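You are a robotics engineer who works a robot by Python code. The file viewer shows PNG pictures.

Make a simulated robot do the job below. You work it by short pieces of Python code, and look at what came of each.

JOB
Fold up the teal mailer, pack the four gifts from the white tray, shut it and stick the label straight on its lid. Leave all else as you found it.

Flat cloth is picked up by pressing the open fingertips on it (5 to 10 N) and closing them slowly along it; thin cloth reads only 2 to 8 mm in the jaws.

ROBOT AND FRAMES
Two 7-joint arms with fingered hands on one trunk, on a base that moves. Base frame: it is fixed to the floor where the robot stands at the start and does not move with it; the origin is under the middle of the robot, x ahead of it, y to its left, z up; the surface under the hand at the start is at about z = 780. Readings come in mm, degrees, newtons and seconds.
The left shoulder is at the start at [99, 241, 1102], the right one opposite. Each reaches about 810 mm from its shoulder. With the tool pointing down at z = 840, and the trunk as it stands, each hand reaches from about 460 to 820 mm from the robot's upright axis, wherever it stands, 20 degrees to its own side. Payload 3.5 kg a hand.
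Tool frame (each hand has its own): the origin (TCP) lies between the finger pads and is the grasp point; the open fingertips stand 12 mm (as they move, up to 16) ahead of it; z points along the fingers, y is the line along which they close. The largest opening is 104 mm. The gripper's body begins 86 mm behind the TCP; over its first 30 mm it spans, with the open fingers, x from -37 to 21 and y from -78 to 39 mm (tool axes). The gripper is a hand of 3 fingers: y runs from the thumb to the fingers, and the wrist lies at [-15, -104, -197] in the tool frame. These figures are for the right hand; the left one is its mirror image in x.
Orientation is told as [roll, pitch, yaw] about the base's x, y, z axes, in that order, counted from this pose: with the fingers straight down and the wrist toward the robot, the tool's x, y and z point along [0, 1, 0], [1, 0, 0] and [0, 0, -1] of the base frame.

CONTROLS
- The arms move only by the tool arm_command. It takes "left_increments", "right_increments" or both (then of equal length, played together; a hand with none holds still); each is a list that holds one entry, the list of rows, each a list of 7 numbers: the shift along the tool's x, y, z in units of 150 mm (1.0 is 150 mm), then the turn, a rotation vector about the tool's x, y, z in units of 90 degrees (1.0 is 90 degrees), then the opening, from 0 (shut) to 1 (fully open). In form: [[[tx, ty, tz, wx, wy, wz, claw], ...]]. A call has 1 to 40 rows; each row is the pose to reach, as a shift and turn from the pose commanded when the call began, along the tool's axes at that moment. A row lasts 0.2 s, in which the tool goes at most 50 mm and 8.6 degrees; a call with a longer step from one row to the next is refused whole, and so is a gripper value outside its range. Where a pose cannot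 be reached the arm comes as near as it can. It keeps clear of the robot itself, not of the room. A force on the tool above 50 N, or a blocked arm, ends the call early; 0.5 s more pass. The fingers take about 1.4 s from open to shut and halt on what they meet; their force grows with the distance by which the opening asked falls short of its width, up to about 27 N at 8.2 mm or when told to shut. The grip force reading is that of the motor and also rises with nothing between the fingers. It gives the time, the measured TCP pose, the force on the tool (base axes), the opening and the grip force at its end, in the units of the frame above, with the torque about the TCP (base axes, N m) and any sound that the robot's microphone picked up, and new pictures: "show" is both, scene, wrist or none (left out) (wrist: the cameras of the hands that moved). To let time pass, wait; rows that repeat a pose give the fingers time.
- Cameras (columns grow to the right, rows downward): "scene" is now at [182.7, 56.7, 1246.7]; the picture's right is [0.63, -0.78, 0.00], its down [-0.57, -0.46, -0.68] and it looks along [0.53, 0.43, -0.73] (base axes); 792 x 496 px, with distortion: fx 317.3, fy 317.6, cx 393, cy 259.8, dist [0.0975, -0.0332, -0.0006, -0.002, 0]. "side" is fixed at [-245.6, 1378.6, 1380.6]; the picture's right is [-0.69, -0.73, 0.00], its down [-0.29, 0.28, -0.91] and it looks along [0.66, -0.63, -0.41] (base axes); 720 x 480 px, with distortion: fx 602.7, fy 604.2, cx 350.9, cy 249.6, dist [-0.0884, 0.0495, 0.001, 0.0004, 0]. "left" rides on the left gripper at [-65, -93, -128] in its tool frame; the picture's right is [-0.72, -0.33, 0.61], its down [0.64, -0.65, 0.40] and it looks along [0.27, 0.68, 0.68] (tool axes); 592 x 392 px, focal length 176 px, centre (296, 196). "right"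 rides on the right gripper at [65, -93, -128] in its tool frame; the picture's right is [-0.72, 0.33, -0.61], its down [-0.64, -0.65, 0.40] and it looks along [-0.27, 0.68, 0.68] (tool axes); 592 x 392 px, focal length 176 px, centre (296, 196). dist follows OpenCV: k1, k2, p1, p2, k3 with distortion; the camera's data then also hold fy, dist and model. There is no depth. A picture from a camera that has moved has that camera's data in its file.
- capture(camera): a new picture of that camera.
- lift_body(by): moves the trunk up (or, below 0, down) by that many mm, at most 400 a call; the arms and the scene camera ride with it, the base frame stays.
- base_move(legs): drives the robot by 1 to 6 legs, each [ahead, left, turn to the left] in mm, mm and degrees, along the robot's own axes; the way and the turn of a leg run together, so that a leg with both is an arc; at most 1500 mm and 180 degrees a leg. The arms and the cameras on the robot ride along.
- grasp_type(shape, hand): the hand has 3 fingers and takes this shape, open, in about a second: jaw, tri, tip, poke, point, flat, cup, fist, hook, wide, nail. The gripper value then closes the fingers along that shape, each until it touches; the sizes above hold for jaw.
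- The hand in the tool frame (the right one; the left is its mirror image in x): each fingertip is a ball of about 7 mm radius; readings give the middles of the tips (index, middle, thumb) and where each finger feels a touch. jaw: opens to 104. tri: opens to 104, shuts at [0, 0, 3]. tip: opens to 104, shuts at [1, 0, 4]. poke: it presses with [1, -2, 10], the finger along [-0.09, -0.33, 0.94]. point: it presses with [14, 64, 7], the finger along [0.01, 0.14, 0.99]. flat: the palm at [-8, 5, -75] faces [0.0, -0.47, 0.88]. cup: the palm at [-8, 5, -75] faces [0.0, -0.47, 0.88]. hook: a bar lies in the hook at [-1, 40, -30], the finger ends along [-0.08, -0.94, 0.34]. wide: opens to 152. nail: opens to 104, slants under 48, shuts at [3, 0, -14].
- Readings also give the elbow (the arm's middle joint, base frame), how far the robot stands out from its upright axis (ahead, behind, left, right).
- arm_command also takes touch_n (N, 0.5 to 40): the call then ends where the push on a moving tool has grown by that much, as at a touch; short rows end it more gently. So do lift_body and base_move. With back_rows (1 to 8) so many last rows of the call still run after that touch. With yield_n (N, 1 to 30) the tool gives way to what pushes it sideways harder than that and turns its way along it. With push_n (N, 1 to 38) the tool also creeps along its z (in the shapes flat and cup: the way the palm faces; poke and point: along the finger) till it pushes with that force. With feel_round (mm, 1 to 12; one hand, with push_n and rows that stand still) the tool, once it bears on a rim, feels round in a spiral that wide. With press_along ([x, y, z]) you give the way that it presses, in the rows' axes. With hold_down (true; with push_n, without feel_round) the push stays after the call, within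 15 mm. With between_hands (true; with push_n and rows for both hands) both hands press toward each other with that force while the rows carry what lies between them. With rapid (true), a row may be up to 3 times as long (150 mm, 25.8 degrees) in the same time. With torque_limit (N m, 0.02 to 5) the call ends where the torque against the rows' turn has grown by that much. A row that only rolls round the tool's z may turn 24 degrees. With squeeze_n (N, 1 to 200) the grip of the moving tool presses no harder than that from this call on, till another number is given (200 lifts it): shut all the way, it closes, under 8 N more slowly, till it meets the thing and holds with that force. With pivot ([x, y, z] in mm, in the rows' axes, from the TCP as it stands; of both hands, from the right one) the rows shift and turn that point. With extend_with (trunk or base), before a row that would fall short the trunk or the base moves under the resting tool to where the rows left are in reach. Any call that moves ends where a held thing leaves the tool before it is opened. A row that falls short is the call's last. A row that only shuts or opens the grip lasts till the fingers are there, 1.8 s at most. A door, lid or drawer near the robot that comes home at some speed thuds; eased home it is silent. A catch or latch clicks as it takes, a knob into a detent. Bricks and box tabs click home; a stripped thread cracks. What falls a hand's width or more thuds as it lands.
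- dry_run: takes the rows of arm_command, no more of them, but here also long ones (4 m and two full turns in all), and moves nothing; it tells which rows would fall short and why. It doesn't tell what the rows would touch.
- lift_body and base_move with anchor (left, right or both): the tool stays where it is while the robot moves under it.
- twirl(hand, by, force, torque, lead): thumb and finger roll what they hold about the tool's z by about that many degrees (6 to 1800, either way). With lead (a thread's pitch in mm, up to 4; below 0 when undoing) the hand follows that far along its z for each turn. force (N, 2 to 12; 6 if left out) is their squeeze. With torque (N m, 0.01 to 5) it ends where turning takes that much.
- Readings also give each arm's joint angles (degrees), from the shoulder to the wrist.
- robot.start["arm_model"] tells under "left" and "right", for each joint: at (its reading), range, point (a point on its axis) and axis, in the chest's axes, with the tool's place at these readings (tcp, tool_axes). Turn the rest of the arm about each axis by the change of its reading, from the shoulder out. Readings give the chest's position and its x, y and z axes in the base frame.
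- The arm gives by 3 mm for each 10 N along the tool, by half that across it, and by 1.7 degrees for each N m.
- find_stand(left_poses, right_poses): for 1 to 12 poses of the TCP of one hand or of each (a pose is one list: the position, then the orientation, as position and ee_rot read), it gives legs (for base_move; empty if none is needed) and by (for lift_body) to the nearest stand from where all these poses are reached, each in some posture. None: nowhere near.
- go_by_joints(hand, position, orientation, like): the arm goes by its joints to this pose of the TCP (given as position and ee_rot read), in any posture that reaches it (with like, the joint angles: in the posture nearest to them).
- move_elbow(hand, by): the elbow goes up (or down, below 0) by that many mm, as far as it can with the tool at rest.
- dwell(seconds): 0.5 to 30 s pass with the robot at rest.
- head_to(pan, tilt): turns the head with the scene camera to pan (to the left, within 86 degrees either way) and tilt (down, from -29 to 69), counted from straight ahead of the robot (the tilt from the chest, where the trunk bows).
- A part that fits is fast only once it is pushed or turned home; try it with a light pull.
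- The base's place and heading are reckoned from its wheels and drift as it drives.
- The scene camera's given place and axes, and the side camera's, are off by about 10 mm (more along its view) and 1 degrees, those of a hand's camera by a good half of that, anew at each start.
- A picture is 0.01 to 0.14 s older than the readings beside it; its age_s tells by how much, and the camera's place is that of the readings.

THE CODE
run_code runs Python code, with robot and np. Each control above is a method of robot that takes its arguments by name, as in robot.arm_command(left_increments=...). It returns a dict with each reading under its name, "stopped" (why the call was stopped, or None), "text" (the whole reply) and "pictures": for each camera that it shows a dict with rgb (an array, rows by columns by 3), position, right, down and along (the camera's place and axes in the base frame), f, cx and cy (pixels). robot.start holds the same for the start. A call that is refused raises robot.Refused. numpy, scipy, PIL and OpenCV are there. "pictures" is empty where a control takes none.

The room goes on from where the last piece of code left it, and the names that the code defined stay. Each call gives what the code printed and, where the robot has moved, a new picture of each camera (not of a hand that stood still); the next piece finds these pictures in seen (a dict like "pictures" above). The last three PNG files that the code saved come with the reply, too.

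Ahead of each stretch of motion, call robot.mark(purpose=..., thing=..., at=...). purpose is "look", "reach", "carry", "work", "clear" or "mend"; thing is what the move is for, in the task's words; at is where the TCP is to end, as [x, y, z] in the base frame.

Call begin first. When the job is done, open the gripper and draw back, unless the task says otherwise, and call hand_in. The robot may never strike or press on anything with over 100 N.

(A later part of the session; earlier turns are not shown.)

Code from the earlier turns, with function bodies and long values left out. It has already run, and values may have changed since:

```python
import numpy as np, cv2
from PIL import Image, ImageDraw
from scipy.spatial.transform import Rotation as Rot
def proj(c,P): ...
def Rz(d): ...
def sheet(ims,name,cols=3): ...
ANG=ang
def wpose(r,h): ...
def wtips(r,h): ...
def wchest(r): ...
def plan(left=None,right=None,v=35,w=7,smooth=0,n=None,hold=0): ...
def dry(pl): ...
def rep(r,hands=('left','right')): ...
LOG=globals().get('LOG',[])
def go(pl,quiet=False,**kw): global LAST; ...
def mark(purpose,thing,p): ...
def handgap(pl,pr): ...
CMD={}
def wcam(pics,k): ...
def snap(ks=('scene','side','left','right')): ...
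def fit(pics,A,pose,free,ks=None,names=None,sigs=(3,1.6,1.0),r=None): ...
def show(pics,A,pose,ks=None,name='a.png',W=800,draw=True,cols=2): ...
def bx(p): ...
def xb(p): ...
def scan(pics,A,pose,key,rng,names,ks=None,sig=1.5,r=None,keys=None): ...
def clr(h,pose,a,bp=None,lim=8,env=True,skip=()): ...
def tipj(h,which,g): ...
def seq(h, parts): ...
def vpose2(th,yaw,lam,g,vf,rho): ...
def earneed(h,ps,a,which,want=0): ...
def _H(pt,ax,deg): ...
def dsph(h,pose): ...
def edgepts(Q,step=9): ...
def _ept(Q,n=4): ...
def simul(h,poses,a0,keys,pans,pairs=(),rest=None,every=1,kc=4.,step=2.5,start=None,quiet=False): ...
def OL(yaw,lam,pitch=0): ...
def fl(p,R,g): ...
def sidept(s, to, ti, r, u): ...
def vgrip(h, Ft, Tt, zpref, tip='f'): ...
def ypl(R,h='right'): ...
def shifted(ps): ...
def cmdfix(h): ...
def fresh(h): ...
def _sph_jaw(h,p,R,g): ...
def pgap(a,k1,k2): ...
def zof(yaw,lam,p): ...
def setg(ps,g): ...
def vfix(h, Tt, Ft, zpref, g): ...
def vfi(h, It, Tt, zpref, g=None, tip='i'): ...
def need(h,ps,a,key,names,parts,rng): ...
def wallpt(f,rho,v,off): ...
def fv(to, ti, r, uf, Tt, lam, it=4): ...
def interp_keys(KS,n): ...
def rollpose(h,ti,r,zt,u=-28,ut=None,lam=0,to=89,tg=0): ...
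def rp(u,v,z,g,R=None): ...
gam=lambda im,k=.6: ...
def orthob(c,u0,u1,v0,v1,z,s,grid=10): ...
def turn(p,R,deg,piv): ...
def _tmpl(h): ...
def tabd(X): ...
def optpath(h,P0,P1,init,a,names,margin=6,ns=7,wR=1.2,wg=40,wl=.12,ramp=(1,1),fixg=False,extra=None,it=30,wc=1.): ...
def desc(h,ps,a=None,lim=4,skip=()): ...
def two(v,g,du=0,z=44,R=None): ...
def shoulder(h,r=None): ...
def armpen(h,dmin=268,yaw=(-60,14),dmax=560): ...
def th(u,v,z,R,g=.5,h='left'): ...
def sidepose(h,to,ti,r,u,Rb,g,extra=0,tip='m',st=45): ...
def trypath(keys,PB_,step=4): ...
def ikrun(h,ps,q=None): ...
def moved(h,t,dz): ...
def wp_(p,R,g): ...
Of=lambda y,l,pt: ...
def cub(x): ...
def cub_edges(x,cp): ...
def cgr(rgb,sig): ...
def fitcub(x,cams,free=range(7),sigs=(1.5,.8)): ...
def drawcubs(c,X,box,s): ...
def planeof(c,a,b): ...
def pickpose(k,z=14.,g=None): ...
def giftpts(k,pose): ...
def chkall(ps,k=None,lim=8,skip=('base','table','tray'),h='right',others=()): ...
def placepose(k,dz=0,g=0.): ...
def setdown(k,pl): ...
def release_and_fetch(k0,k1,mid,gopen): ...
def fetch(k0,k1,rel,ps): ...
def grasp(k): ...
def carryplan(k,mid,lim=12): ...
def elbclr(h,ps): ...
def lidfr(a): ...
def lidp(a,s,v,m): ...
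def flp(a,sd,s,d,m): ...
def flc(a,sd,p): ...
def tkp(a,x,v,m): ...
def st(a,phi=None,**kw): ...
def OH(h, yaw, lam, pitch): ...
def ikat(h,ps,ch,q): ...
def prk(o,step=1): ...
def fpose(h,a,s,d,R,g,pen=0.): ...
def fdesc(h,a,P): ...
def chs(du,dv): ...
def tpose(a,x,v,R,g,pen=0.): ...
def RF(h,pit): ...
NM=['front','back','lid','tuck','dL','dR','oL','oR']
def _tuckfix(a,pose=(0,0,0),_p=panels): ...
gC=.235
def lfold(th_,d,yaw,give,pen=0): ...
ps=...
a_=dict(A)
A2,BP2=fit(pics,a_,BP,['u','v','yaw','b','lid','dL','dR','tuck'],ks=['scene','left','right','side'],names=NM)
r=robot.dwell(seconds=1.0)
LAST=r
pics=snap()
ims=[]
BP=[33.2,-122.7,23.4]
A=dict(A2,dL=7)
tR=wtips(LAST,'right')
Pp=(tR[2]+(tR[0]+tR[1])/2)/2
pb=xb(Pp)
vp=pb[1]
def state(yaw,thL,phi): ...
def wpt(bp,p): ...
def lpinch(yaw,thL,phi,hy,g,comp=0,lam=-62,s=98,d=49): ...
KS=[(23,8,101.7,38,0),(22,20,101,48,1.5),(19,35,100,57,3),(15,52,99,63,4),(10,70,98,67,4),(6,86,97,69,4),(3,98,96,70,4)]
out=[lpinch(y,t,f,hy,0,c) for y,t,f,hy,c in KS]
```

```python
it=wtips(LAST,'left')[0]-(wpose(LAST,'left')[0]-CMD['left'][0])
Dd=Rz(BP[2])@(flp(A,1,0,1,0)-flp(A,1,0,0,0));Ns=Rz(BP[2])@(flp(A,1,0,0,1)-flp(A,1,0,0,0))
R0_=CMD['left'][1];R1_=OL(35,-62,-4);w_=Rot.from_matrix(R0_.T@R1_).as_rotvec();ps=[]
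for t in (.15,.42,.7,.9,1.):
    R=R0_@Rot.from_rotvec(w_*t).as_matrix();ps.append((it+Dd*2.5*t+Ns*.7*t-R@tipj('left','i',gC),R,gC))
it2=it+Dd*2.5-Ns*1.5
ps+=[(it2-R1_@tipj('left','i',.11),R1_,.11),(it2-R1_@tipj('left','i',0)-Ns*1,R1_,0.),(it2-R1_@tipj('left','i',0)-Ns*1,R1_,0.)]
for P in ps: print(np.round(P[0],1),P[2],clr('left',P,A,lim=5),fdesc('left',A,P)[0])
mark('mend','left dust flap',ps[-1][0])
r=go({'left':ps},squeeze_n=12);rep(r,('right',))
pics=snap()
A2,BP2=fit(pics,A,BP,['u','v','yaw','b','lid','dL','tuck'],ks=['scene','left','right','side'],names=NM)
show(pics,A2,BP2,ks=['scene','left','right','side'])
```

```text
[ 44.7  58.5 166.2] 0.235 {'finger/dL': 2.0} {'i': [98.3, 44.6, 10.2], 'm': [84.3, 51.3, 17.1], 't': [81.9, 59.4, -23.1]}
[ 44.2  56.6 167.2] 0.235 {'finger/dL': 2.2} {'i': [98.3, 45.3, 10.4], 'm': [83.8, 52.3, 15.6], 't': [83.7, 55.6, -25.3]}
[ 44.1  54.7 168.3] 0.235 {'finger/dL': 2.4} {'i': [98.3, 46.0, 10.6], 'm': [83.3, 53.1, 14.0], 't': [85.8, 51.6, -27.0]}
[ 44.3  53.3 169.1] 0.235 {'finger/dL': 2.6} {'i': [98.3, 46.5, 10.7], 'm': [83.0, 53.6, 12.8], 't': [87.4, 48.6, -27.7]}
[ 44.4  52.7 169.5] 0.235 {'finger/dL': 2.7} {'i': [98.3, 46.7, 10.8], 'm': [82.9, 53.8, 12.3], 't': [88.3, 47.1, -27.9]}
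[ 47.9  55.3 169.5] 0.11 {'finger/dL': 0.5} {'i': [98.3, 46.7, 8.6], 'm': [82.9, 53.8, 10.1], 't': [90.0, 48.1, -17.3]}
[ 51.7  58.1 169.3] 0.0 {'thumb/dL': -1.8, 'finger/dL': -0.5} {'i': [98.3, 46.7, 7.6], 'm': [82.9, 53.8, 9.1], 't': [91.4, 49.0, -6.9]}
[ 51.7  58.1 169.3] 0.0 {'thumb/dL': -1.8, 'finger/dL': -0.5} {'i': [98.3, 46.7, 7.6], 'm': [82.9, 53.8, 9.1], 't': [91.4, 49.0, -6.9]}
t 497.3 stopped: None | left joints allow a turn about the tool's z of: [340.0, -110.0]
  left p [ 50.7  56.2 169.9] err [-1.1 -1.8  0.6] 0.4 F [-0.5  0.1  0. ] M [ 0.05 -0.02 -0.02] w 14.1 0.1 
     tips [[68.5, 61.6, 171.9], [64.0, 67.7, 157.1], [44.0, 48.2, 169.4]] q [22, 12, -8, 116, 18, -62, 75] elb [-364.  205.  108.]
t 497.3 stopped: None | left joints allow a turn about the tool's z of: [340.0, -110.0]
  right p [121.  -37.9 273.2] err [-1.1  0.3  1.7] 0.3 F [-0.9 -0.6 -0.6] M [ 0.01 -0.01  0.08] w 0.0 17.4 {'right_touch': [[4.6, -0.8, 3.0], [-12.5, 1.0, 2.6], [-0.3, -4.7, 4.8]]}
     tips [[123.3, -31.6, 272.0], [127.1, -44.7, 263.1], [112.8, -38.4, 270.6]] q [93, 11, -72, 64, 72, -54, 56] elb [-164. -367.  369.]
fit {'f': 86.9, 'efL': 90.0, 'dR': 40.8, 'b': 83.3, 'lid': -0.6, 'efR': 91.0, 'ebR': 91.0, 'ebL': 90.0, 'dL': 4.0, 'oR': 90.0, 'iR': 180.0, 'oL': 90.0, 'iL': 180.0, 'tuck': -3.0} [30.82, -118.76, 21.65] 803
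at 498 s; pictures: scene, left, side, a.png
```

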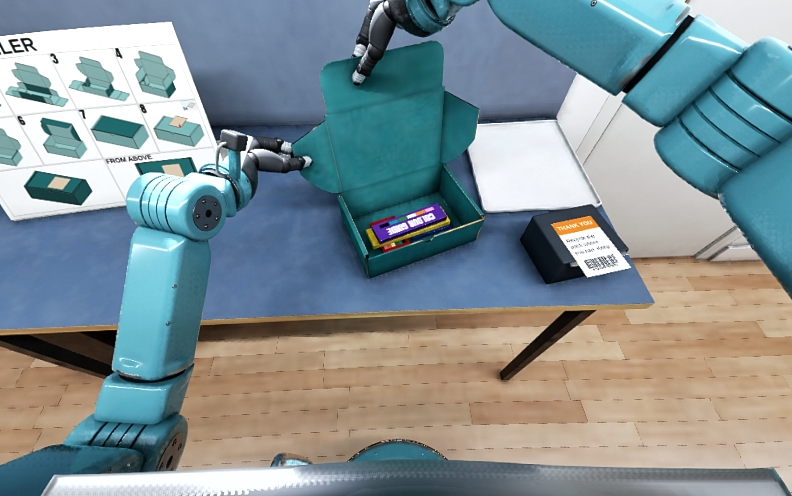

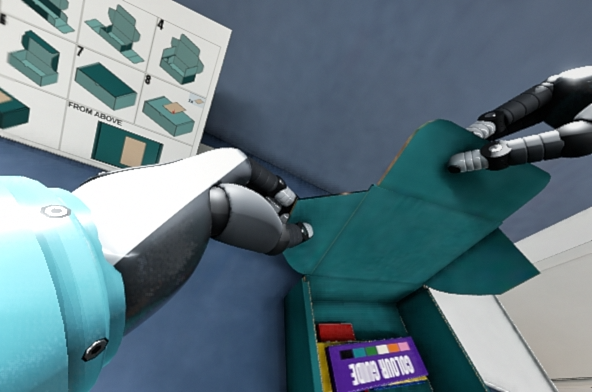

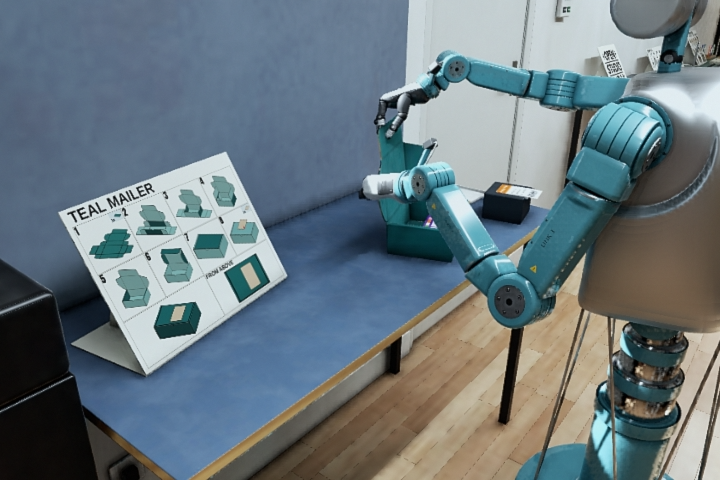

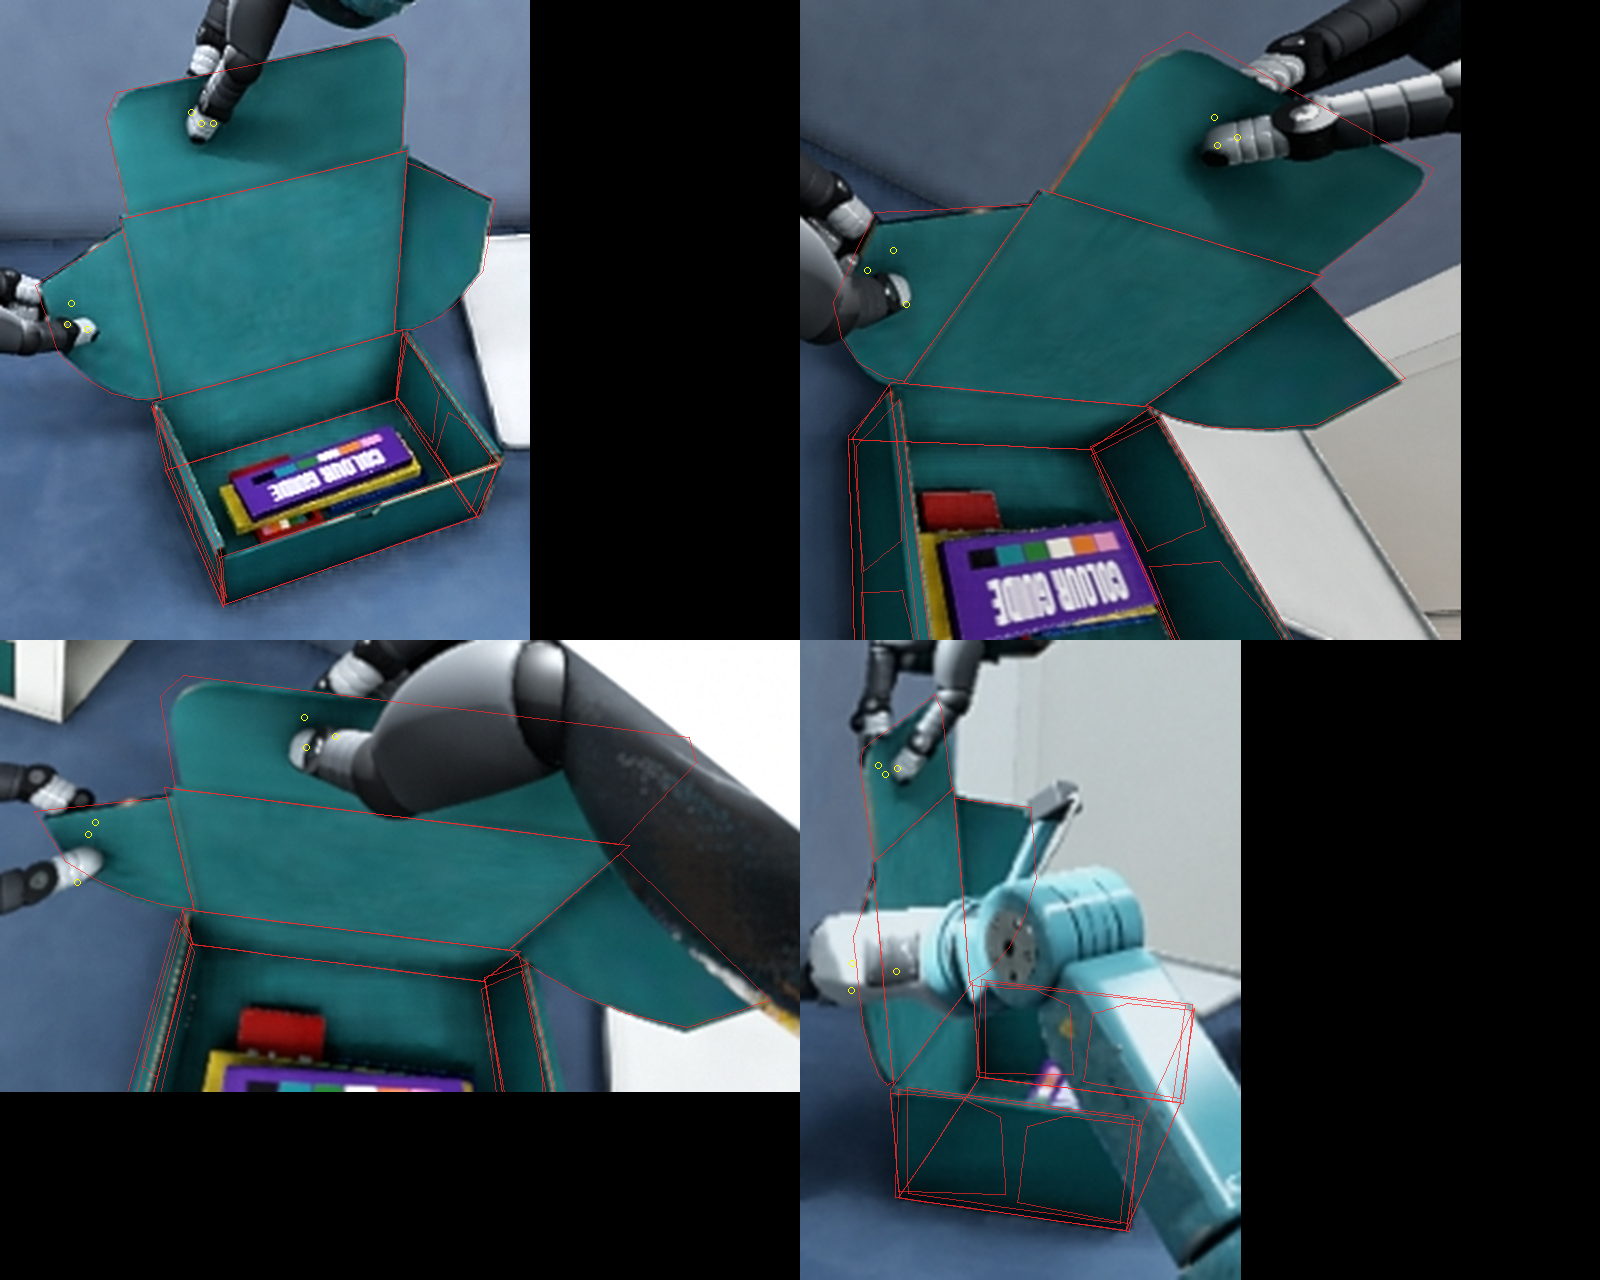

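```python
P0=lpinch(21.7,5,100,35,0,0,d=49)[0];off=CMD['left'][0]-P0[0];print('off',off)
def lp2(y,t,f,hy,c,pit,g=0.):
    P,a,bp=lpinch(y,t,f,hy,g,c);R=OL(hy,-62,pit);p=P[0]+P[1]@np.array([0,0,3.])-R@np.array([0,0,3.])
    return (p+np.array([0,off[1]*.7,off[2]]),R,g),a,bp
KS1=[(22,11,100,41,.5,-4),(21.5,21,100,48,1.5,-4),(19.5,33,99.5,55,3,-3),(17,45,99,60,4,-3),(15,53,98.5,62,4,-2)]
o1=[lp2(*k) for k in KS1];ps=[o[0] for o in o1]
print(np.round(CMD['left'][0],1),[np.round(p[0],1).tolist() for p in ps])
mark('work','left dust flap',ps[-1][0])
r=go({'left':ps});rep(r,('right',))
pics=snap();a_,bp_=o1[-1][1],o1[-1][2]
a_,bp_=fit(pics,dict(a_,b=84,lid=-2),[bp_[0]+4,bp_[1],bp_[2]],['u','v','yaw','b','lid','tuck'],ks=['scene','left','right','side'],names=['front','back','lid','tuck','oL','oR','dR'])
a_['dL']=scan(pics,a_,bp_,'dL',range(-30,80,2),['dL'],ks=['scene','left','right'])
A2,BP2=a_,bp_
show(pics,A2,BP2,ks=['scene','left','right','side'])
```

```text
off [-4.35451741 -2.33456248 -5.82956045]
[ 51.7  58.1 169.3] [[51.4, 55.5, 170.2], [46.0, 49.9, 171.6], [43.8, 43.9, 173.1], [43.3, 38.0, 174.2], [43.9, 34.6, 174.7]]
t 499.5 stopped: None | left joints allow a turn about the tool's z of: [360.0, -40.0]
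  left p [ 42.7  37.6 172.7] err [-1.2  3.  -2. ] 0.5 F [-3.9  5.2 -3.3] M [-0.03  0.02 -0.01] w 7.8 11.9 {'left_touch': [[-5.2, 9.6, 1.8], [11.9, 10.8, 1.1], [0.1, 5.8, 2.0]]}
     tips [[53.6, 46.4, 175.8], [47.6, 51.0, 160.1], [42.0, 37.8, 171.7]] q [24, 6, -28, 119, -29, -77, 110] elb [-357.  158.  105.]
t 499.5 stopped: None | left joints allow a turn about the tool's z of: [360.0, -40.0]
  right p [122.2 -40.2 275.6] err [ 0.2 -2.   4.1] 0.2 F [ 2.2 -4.7  1.4] M [-0.04  0.04  0.19] w 0.0 18.2 {'right_touch': [[0.5, -1.1, 2.2], [-12.6, 1.8, 2.4], [-2.4, -4.6, 3.6]]}
     tips [[125.1, -36.1, 273.3], [129.4, -47.0, 265.6], [114.1, -42.2, 272.5]] q [94, 11, -72, 63, 72, -54, 55] elb [-162. -367.  369.]
fit {'f': 86.9, 'efL': 90.0, 'dR': 45.0, 'b': 84.6, 'lid': -1.3, 'efR': 91.0, 'ebR': 91.0, 'ebL': 90.0, 'dL': 53.0, 'oR': 90.0, 'iR': 180.0, 'oL': 90.0, 'iL': 180.0, 'tuck': -4.5} [45.0, -131.03, 27.57] 772
scan dL [(16.0, 34), (38.0, 15), (72.0, 14), (62.0, 13)]
at 500 s; pictures: scene, left, side, a.png
```

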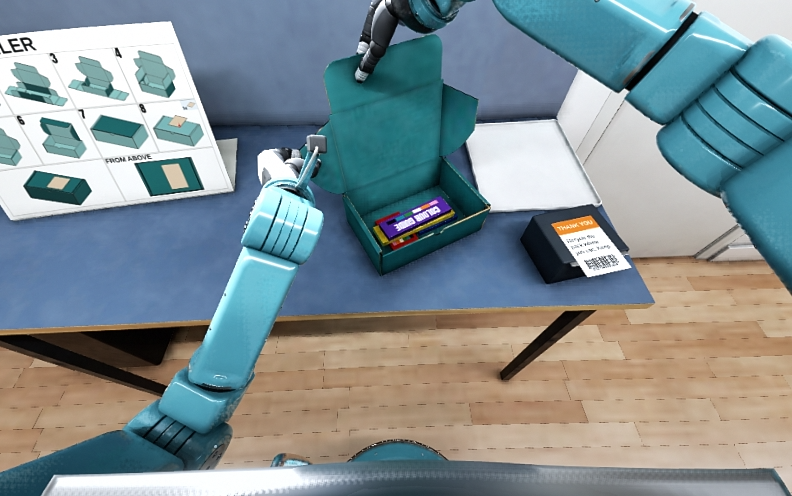

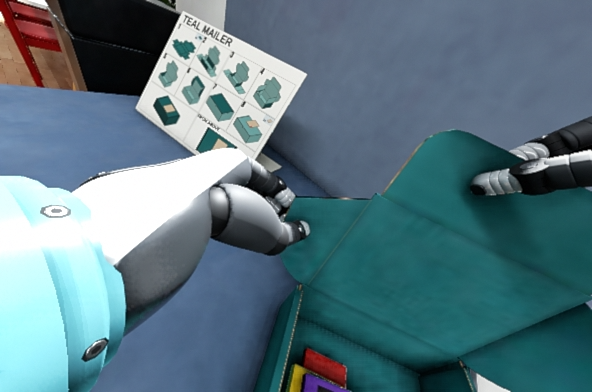

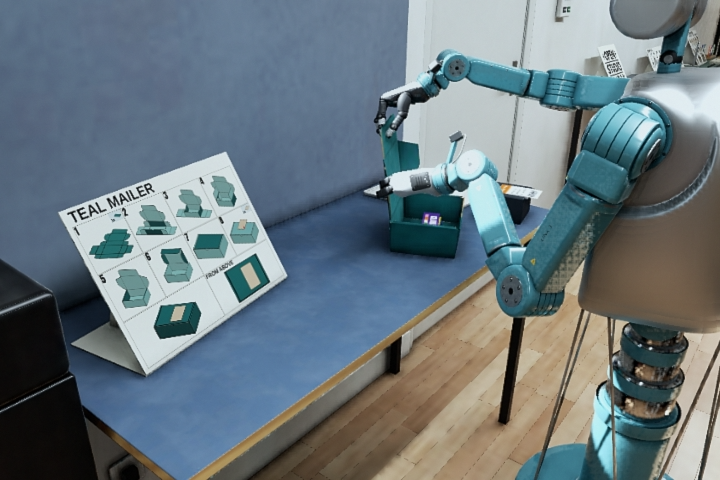

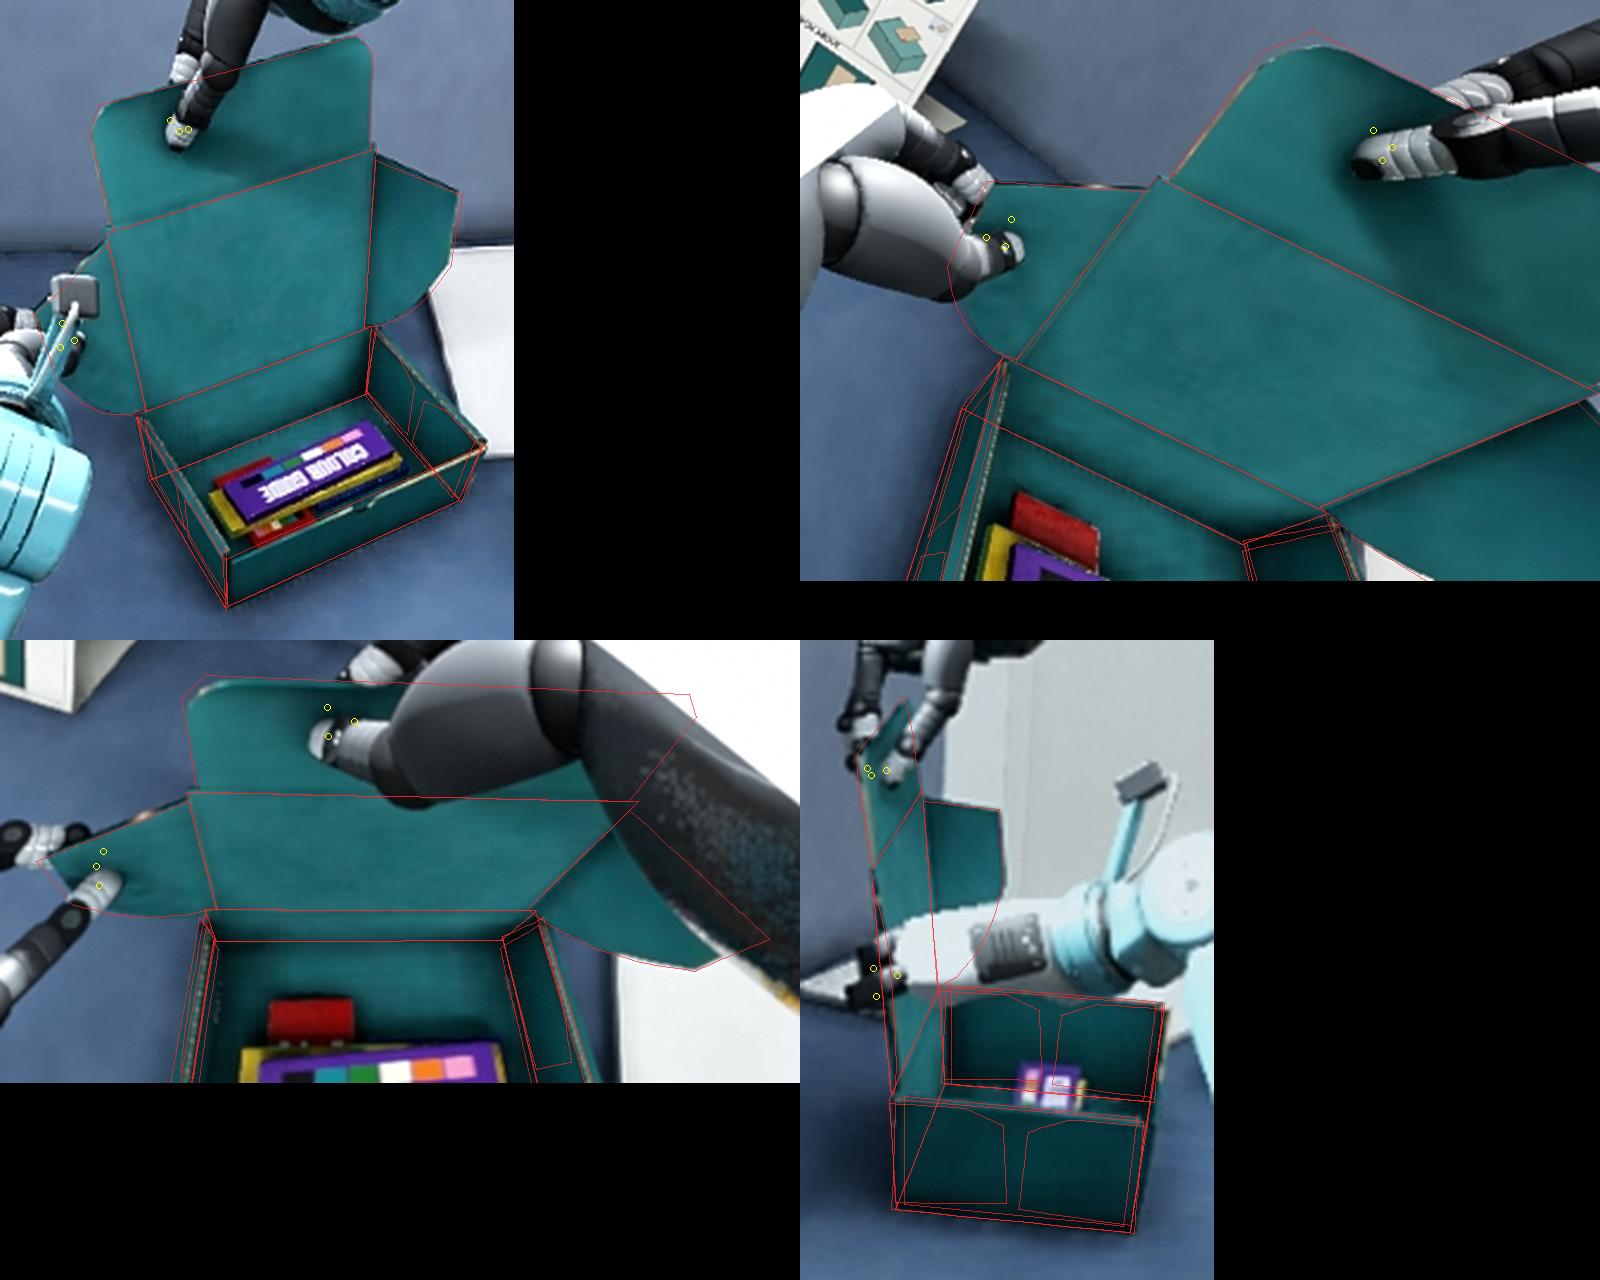

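```python
def crease_m(r,a,bp):
    c0=wpt(bp,flp(a,1,98,0,0));ax=Rz(bp[2])@lidfr(a)[1];o=[]
    for h in('left','right'):
        F=np.array(r.get(h+'_mean force',r[h+'_ft_force']))@Rz(ANG);M=np.array(r[h+'_moment'])@Rz(ANG)*1000;p=wpose(r,h)[0]
        o.append(round(float((M+np.cross(p-c0,F))@ax)))
    return o
print(crease_m(LAST,A2,BP2))
KS2=[(12,60,98.5,64,4,-2),(9,68,98,66,4,-2),(7,75,98,67,4,-1)]
o2=[lp2(*k) for k in KS2];ps=[o[0] for o in o2]
print(np.round(CMD['left'][0],1),[np.round(p[0],1).tolist() for p in ps])
mark('work','left dust flap',ps[-1][0])
r=go({'left':ps+[ps[-1]]});rep(r,('right',))
def refit(a_,bp_,free=('u','v','yaw','b','lid','tuck'),rng=range(0,120,2)):
    global pics
    pics=snap();best=None
    a_,bp_=fit(pics,a_,bp_,list(free),ks=['scene','left','right','side'],names=['front','back','lid','tuck','oL','oR','dR'],sigs=(5,3,1.6,1.))
    a_['dL']=scan(pics,a_,bp_,'dL',rng,['dL'],ks=['scene','left','right']);return a_,bp_
A2,BP2=refit(dict(A2),[36,-110,16])
print(crease_m(r,A2,BP2))
show(pics,A2,BP2,ks=['scene','left','right','side'])
```

```text
[-102, 146]
[ 43.9  34.6 174.7] [[45.8, 32.8, 175.2], [48.5, 30.0, 175.4], [49.9, 26.6, 175.7]]
t 500.8 stopped: None | left joints allow a turn about the tool's z of: [360.0, -40.0]
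  left p [ 48.9  28.3 173.4] err [-1.   1.7 -2.3] 0.4 F [-4.5  8.2 -4.1] M [0.01 0.03 0.05] w 8.2 11.6 {'left_touch': [[-5.8, 9.2, 1.0], [11.0, 9.9, 1.4], [0.0, 6.0, 2.2]]}
     tips [[59.0, 37.9, 176.7], [53.1, 41.0, 162.7], [49.1, 28.8, 172.2]] q [28, 6, -34, 115, -35, -82, 118] elb [-338.  163.  111.]
t 500.8 stopped: None | left joints allow a turn about the tool's z of: [360.0, -40.0]
  right p [124.  -40.7 275.8] err [ 2.  -2.5  4.3] 0.5 F [ 4.2 -6.5  1.9] M [-0.02  0.02  0.05] w 0.2 17.3 {'right_touch': [[5.7, -2.1, 1.9], [-7.1, 2.8, 3.1], [1.0, -3.9, 3.7]]}
     tips [[124.9, -31.3, 277.0], [131.6, -44.0, 269.3], [115.9, -40.8, 273.4]] q [94, 11, -72, 63, 72, -54, 55] elb [-163. -369.  373.]
fit {'f': 86.9, 'efL': 90.0, 'dR': 45.0, 'b': 92.9, 'lid': -12.9, 'efR': 91.0, 'ebR': 91.0, 'ebL': 90.0, 'dL': 16.0, 'oR': 90.0, 'iR': 180.0, 'oL': 90.0, 'iL': 180.0, 'tuck': 0.5} [61.94, -135.73, 32.64] 668
scan dL [(14.0, 23), (100.0, 18), (66.0, 16), (42.0, 8)]
[-107, 63]
at 501 s; pictures: scene, left, side, a.png
```

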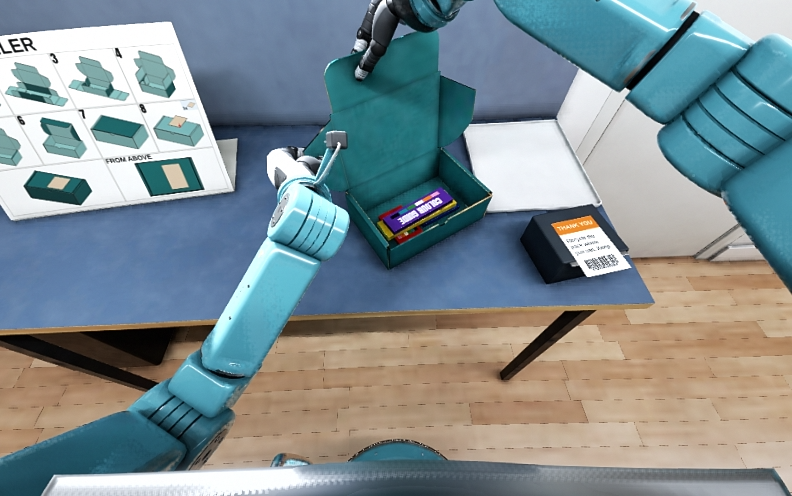

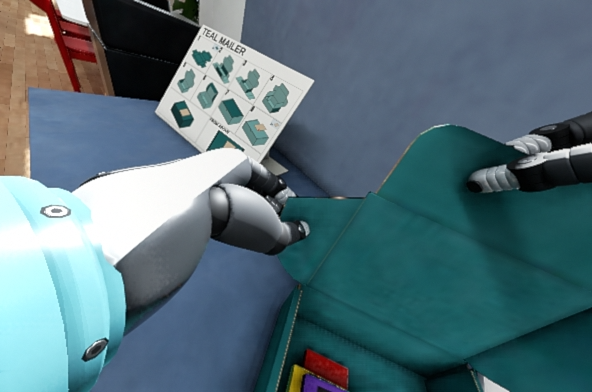

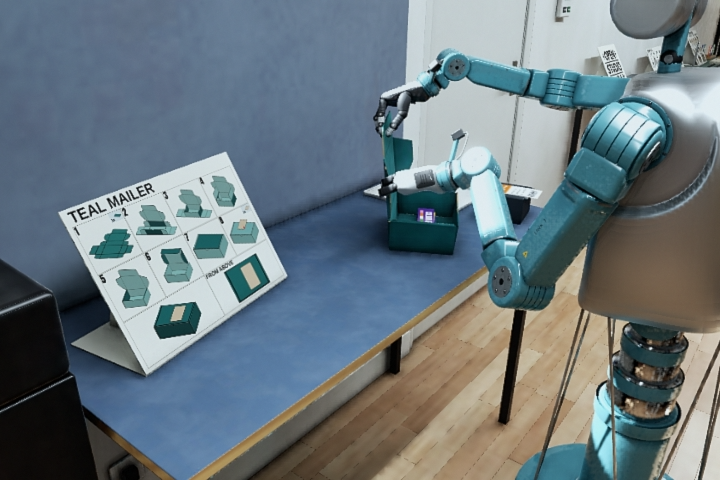

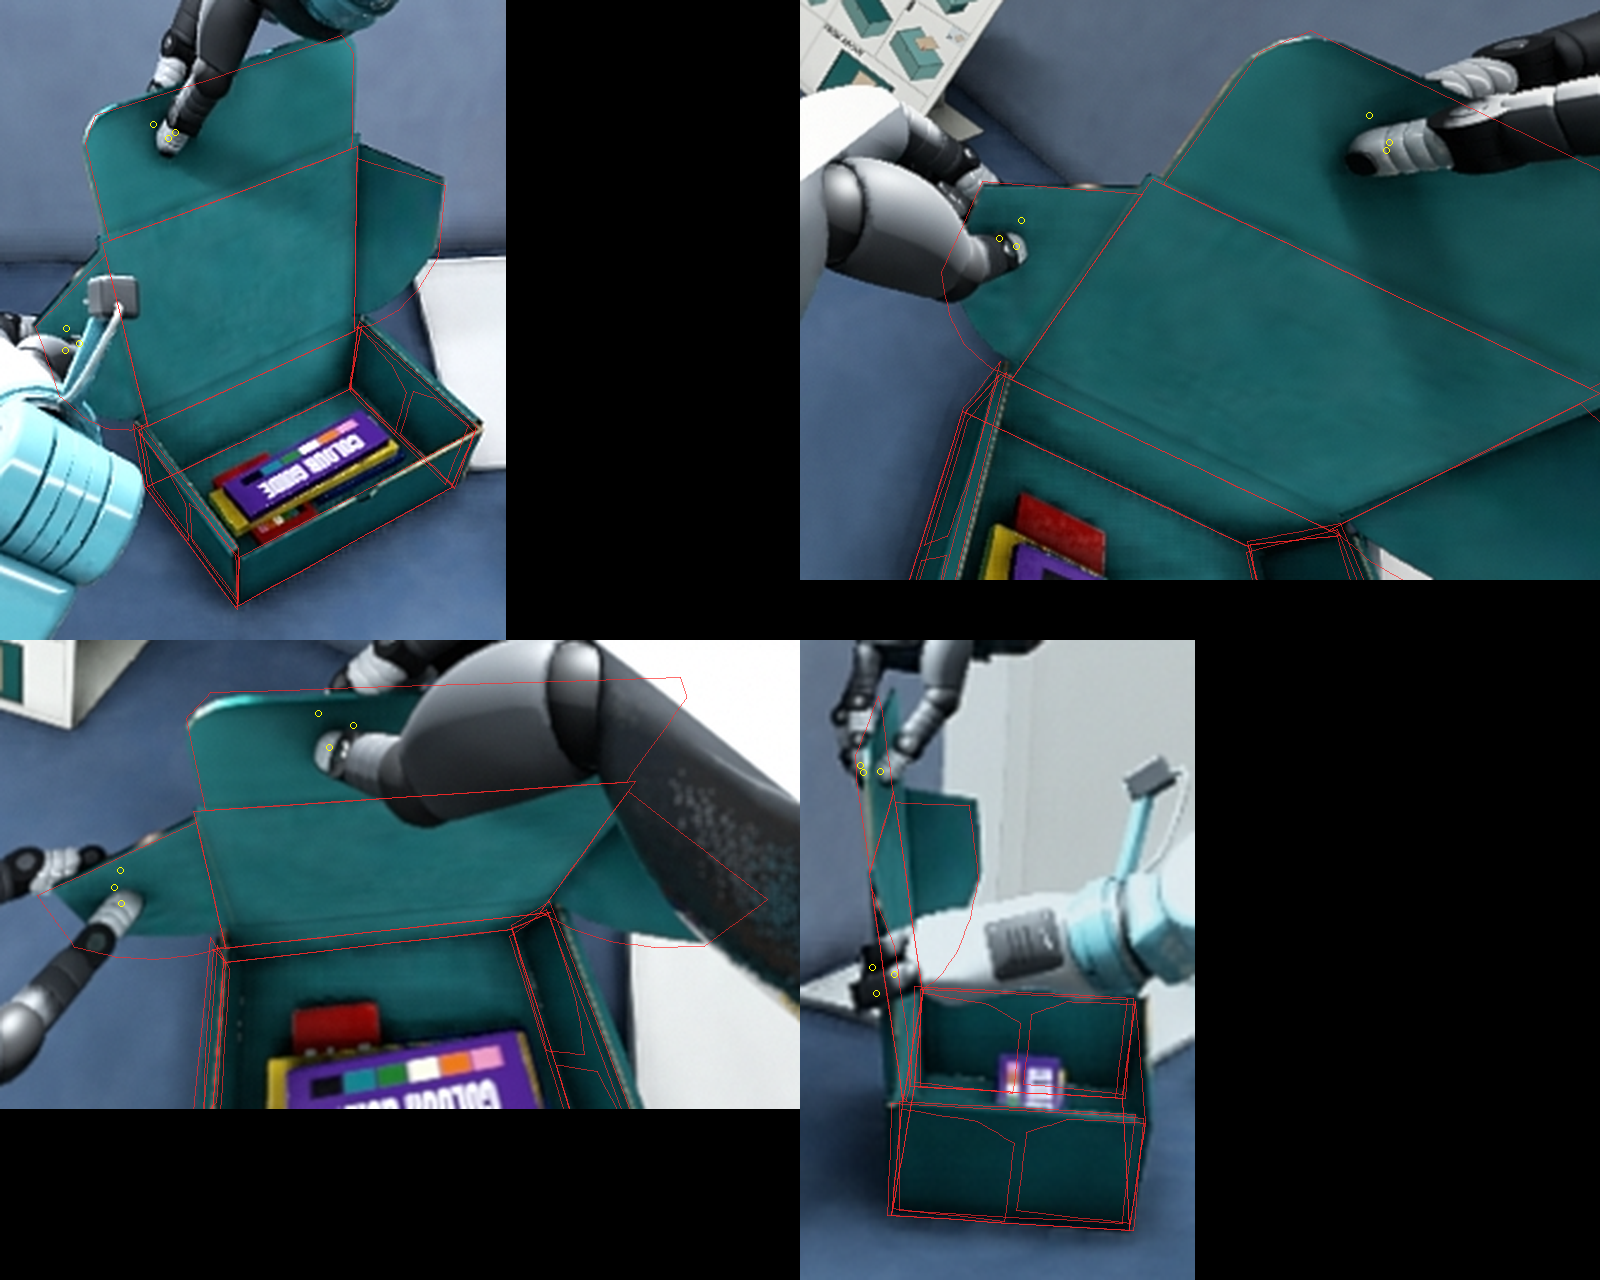

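```python
def crop(pics,k,P,hw,hh,s,g=.7):
    c=wcam(pics,k);uv=proj(c,P).astype(int);im=gam(pics[k]['rgb'],g);im=im if isinstance(im,np.ndarray) else np.array(im)
    return Image.fromarray(im).crop((uv[0]-hw,uv[1]-hh,uv[0]+hw,uv[1]+hh)).resize((2*hw*s,2*hh*s),Image.BICUBIC)
def avg(k,n=8):
    ps=[robot.capture(camera=k)['pictures'][k] for _ in range(n)];o=dict(ps[0]);o['rgb']=np.mean([p['rgb'].astype(float) for p in ps],0).round().astype(np.uint8);return o
pa={k:avg(k) for k in('scene','left','right','side')}
Pc=wpt(BP2,[78,112,80.])
sheet([crop(pa,'left',Pc,32,28,12),crop(pa,'right',Pc,32,28,12),crop(pa,'side',Pc,32,28,12),crop(pa,'scene',Pc,32,28,12)],'b.png',2)
sheet([crop(pa,'right',wpt(BP2,[0,-118,30.]),64,56,6),crop(pa,'side',wpt(BP2,[0,60,90.]),64,80,6)],'c.png',2)
```

```text
at 501 s; pictures: b.png, c.png
```

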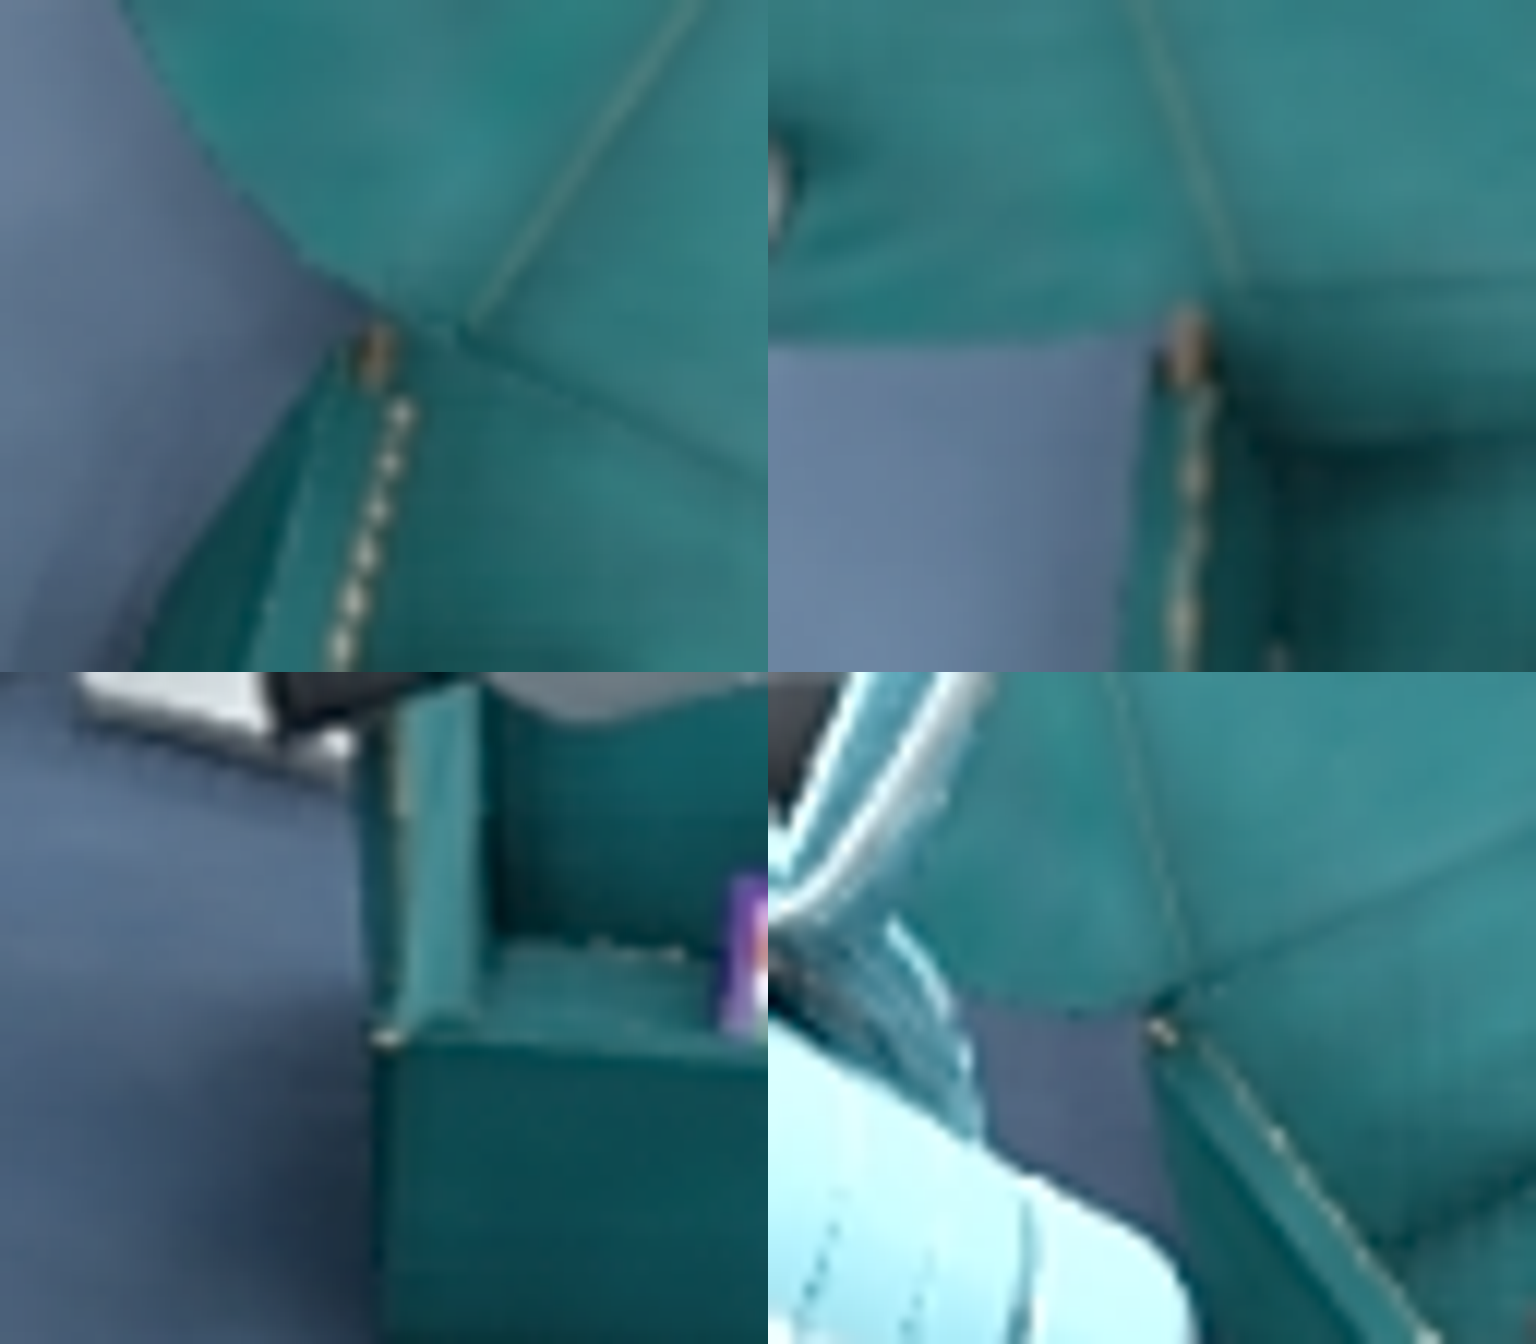

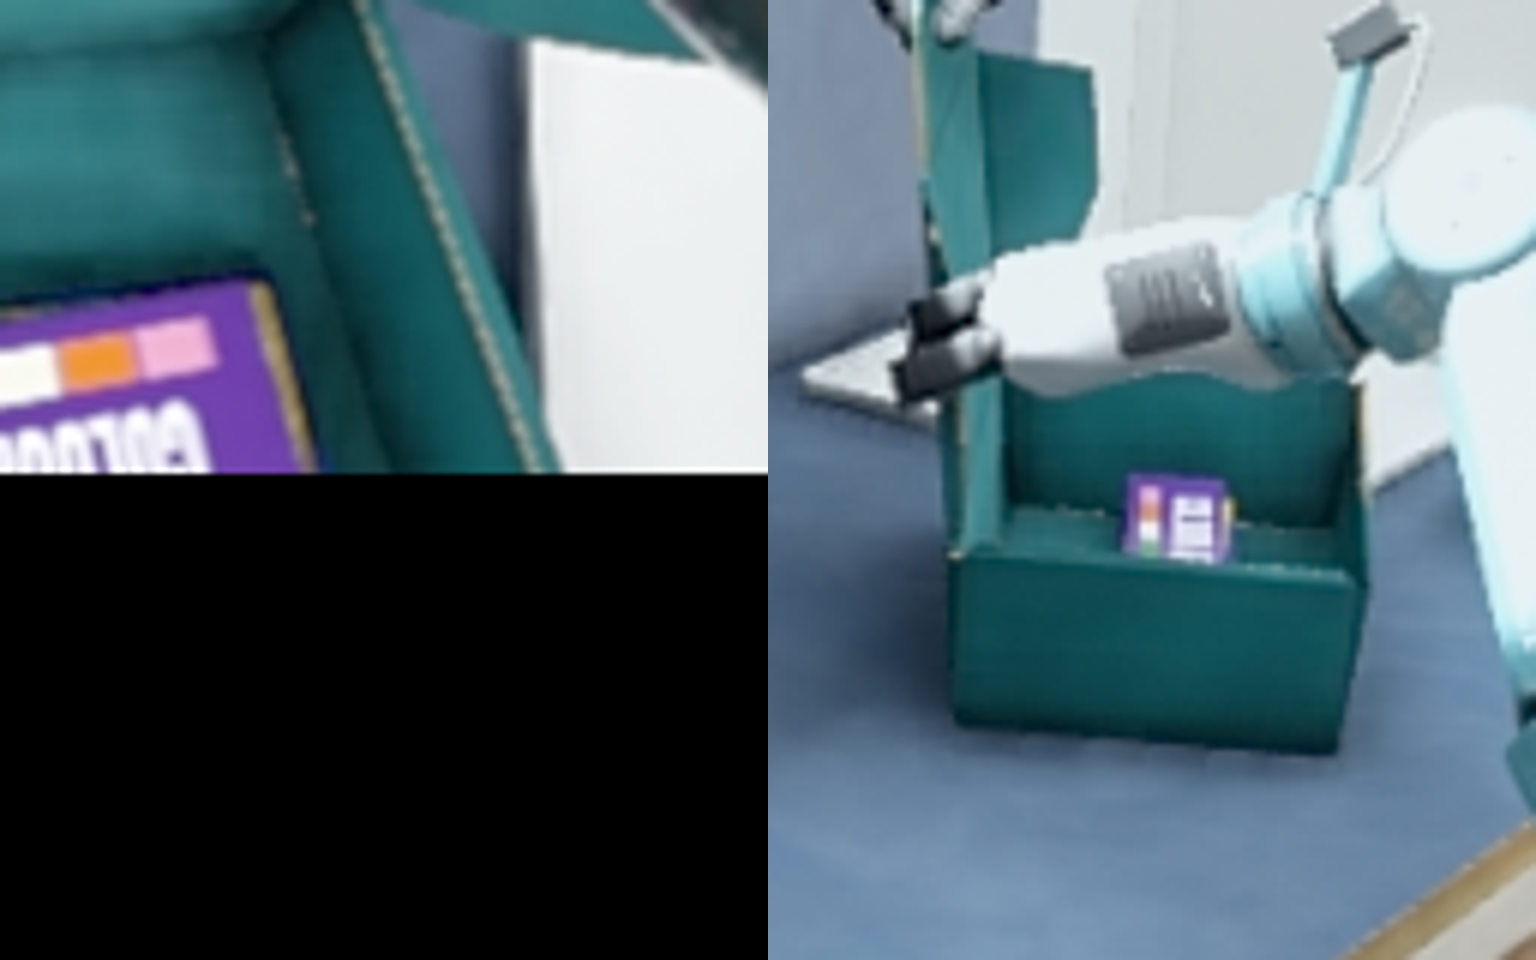

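```python
pL,RLc,_=CMD['left'];pR,RRc,_=CMD['right']
wl=[(np.array([52,46,172.]),OL(55,-62,-2),0.),(np.array([64,60,169.5]),OL(38,-62,-3),0.),(np.array([80,66,169.]),OL(22,-62,-3),0.)]
wr=[(pR+np.array([-1,0,0]),RRc,0.),(pR+np.array([-3,-1,0]),RRc,0.),(pR+np.array([-6,-3,0]),RRc,0.)]
pl=plan(left=wl,right=wr,v=9,w=6,smooth=4,hold=1)
print(len(pl['left']),[round(float(np.linalg.norm(a[0]-b[0])),1) for a,b in zip(pl['left'],pl['right'])])
mark('mend','mailer',wl[-1][0])
r=go(pl)
A2,BP2=refit(st(dict(A,b=84),96,tuck=0,dR=45),[35,-108,13],rng=range(-20,40,2))
show(pics,A2,BP2,ks=['scene','left','right','side'])
```

```text
10 [138.5, 143.5, 147.8, 149.2, 151.1, 152.5, 152.3, 152.5, 152.6, 152.6]
t 503.4 stopped: None | left joints allow a turn about the tool's z of: [30.0, -150.0] / right joints allow a turn about the tool's z of: [60.0, -60.0]
  left p [ 79.5  65.4 169.7] err [-0.5 -0.6  0.7] 0.2 F [-0.1 -0.9  0.9] M [ 0.   -0.06 -0.03] w 8.0 12.3 {'left_touch': [[-6.2, 6.2, 2.2], [12.3, 7.6, 2.0], [-2.3, 3.8, 1.7]]}
     tips [[93.0, 65.5, 173.4], [90.9, 73.5, 158.3], [78.3, 62.8, 170.9]] q [39, 41, -32, 103, 42, -40, 84] elb [-319.  329.  196.]
  right p [115.  -41.1 271.3] err [-1.   0.1 -0.2] 0.3 F [ 0.5 -0.6 -1.7] M [ 0.02 -0.04  0.01] w 0.0 17.7 {'right_touch': [[9.3, -0.1, 4.1], [-12.4, -1.0, 2.6], [2.4, -2.7, 3.3]]}
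     tips [[118.9, -30.6, 274.0], [120.4, -49.4, 262.0], [107.1, -38.9, 271.5]] q [93, 12, -72, 67, 71, -54, 58] elb [-164. -377.  368.]
fit {'f': 86.9, 'efL': 90.0, 'dR': 45.0, 'b': 85.9, 'lid': -1.8, 'efR': 91.0, 'ebR': 91.0, 'ebL': 90.0, 'dL': 7.0, 'oR': 90.0, 'iR': 180.0, 'oL': 90.0, 'iL': 180.0, 'tuck': -1.5} [17.87, -99.04, 9.7] 681
scan dL [(-4.0, 47), (34.0, 16), (20.0, 15)]
at 503 s; pictures: scene, right, left, side, a.png
```

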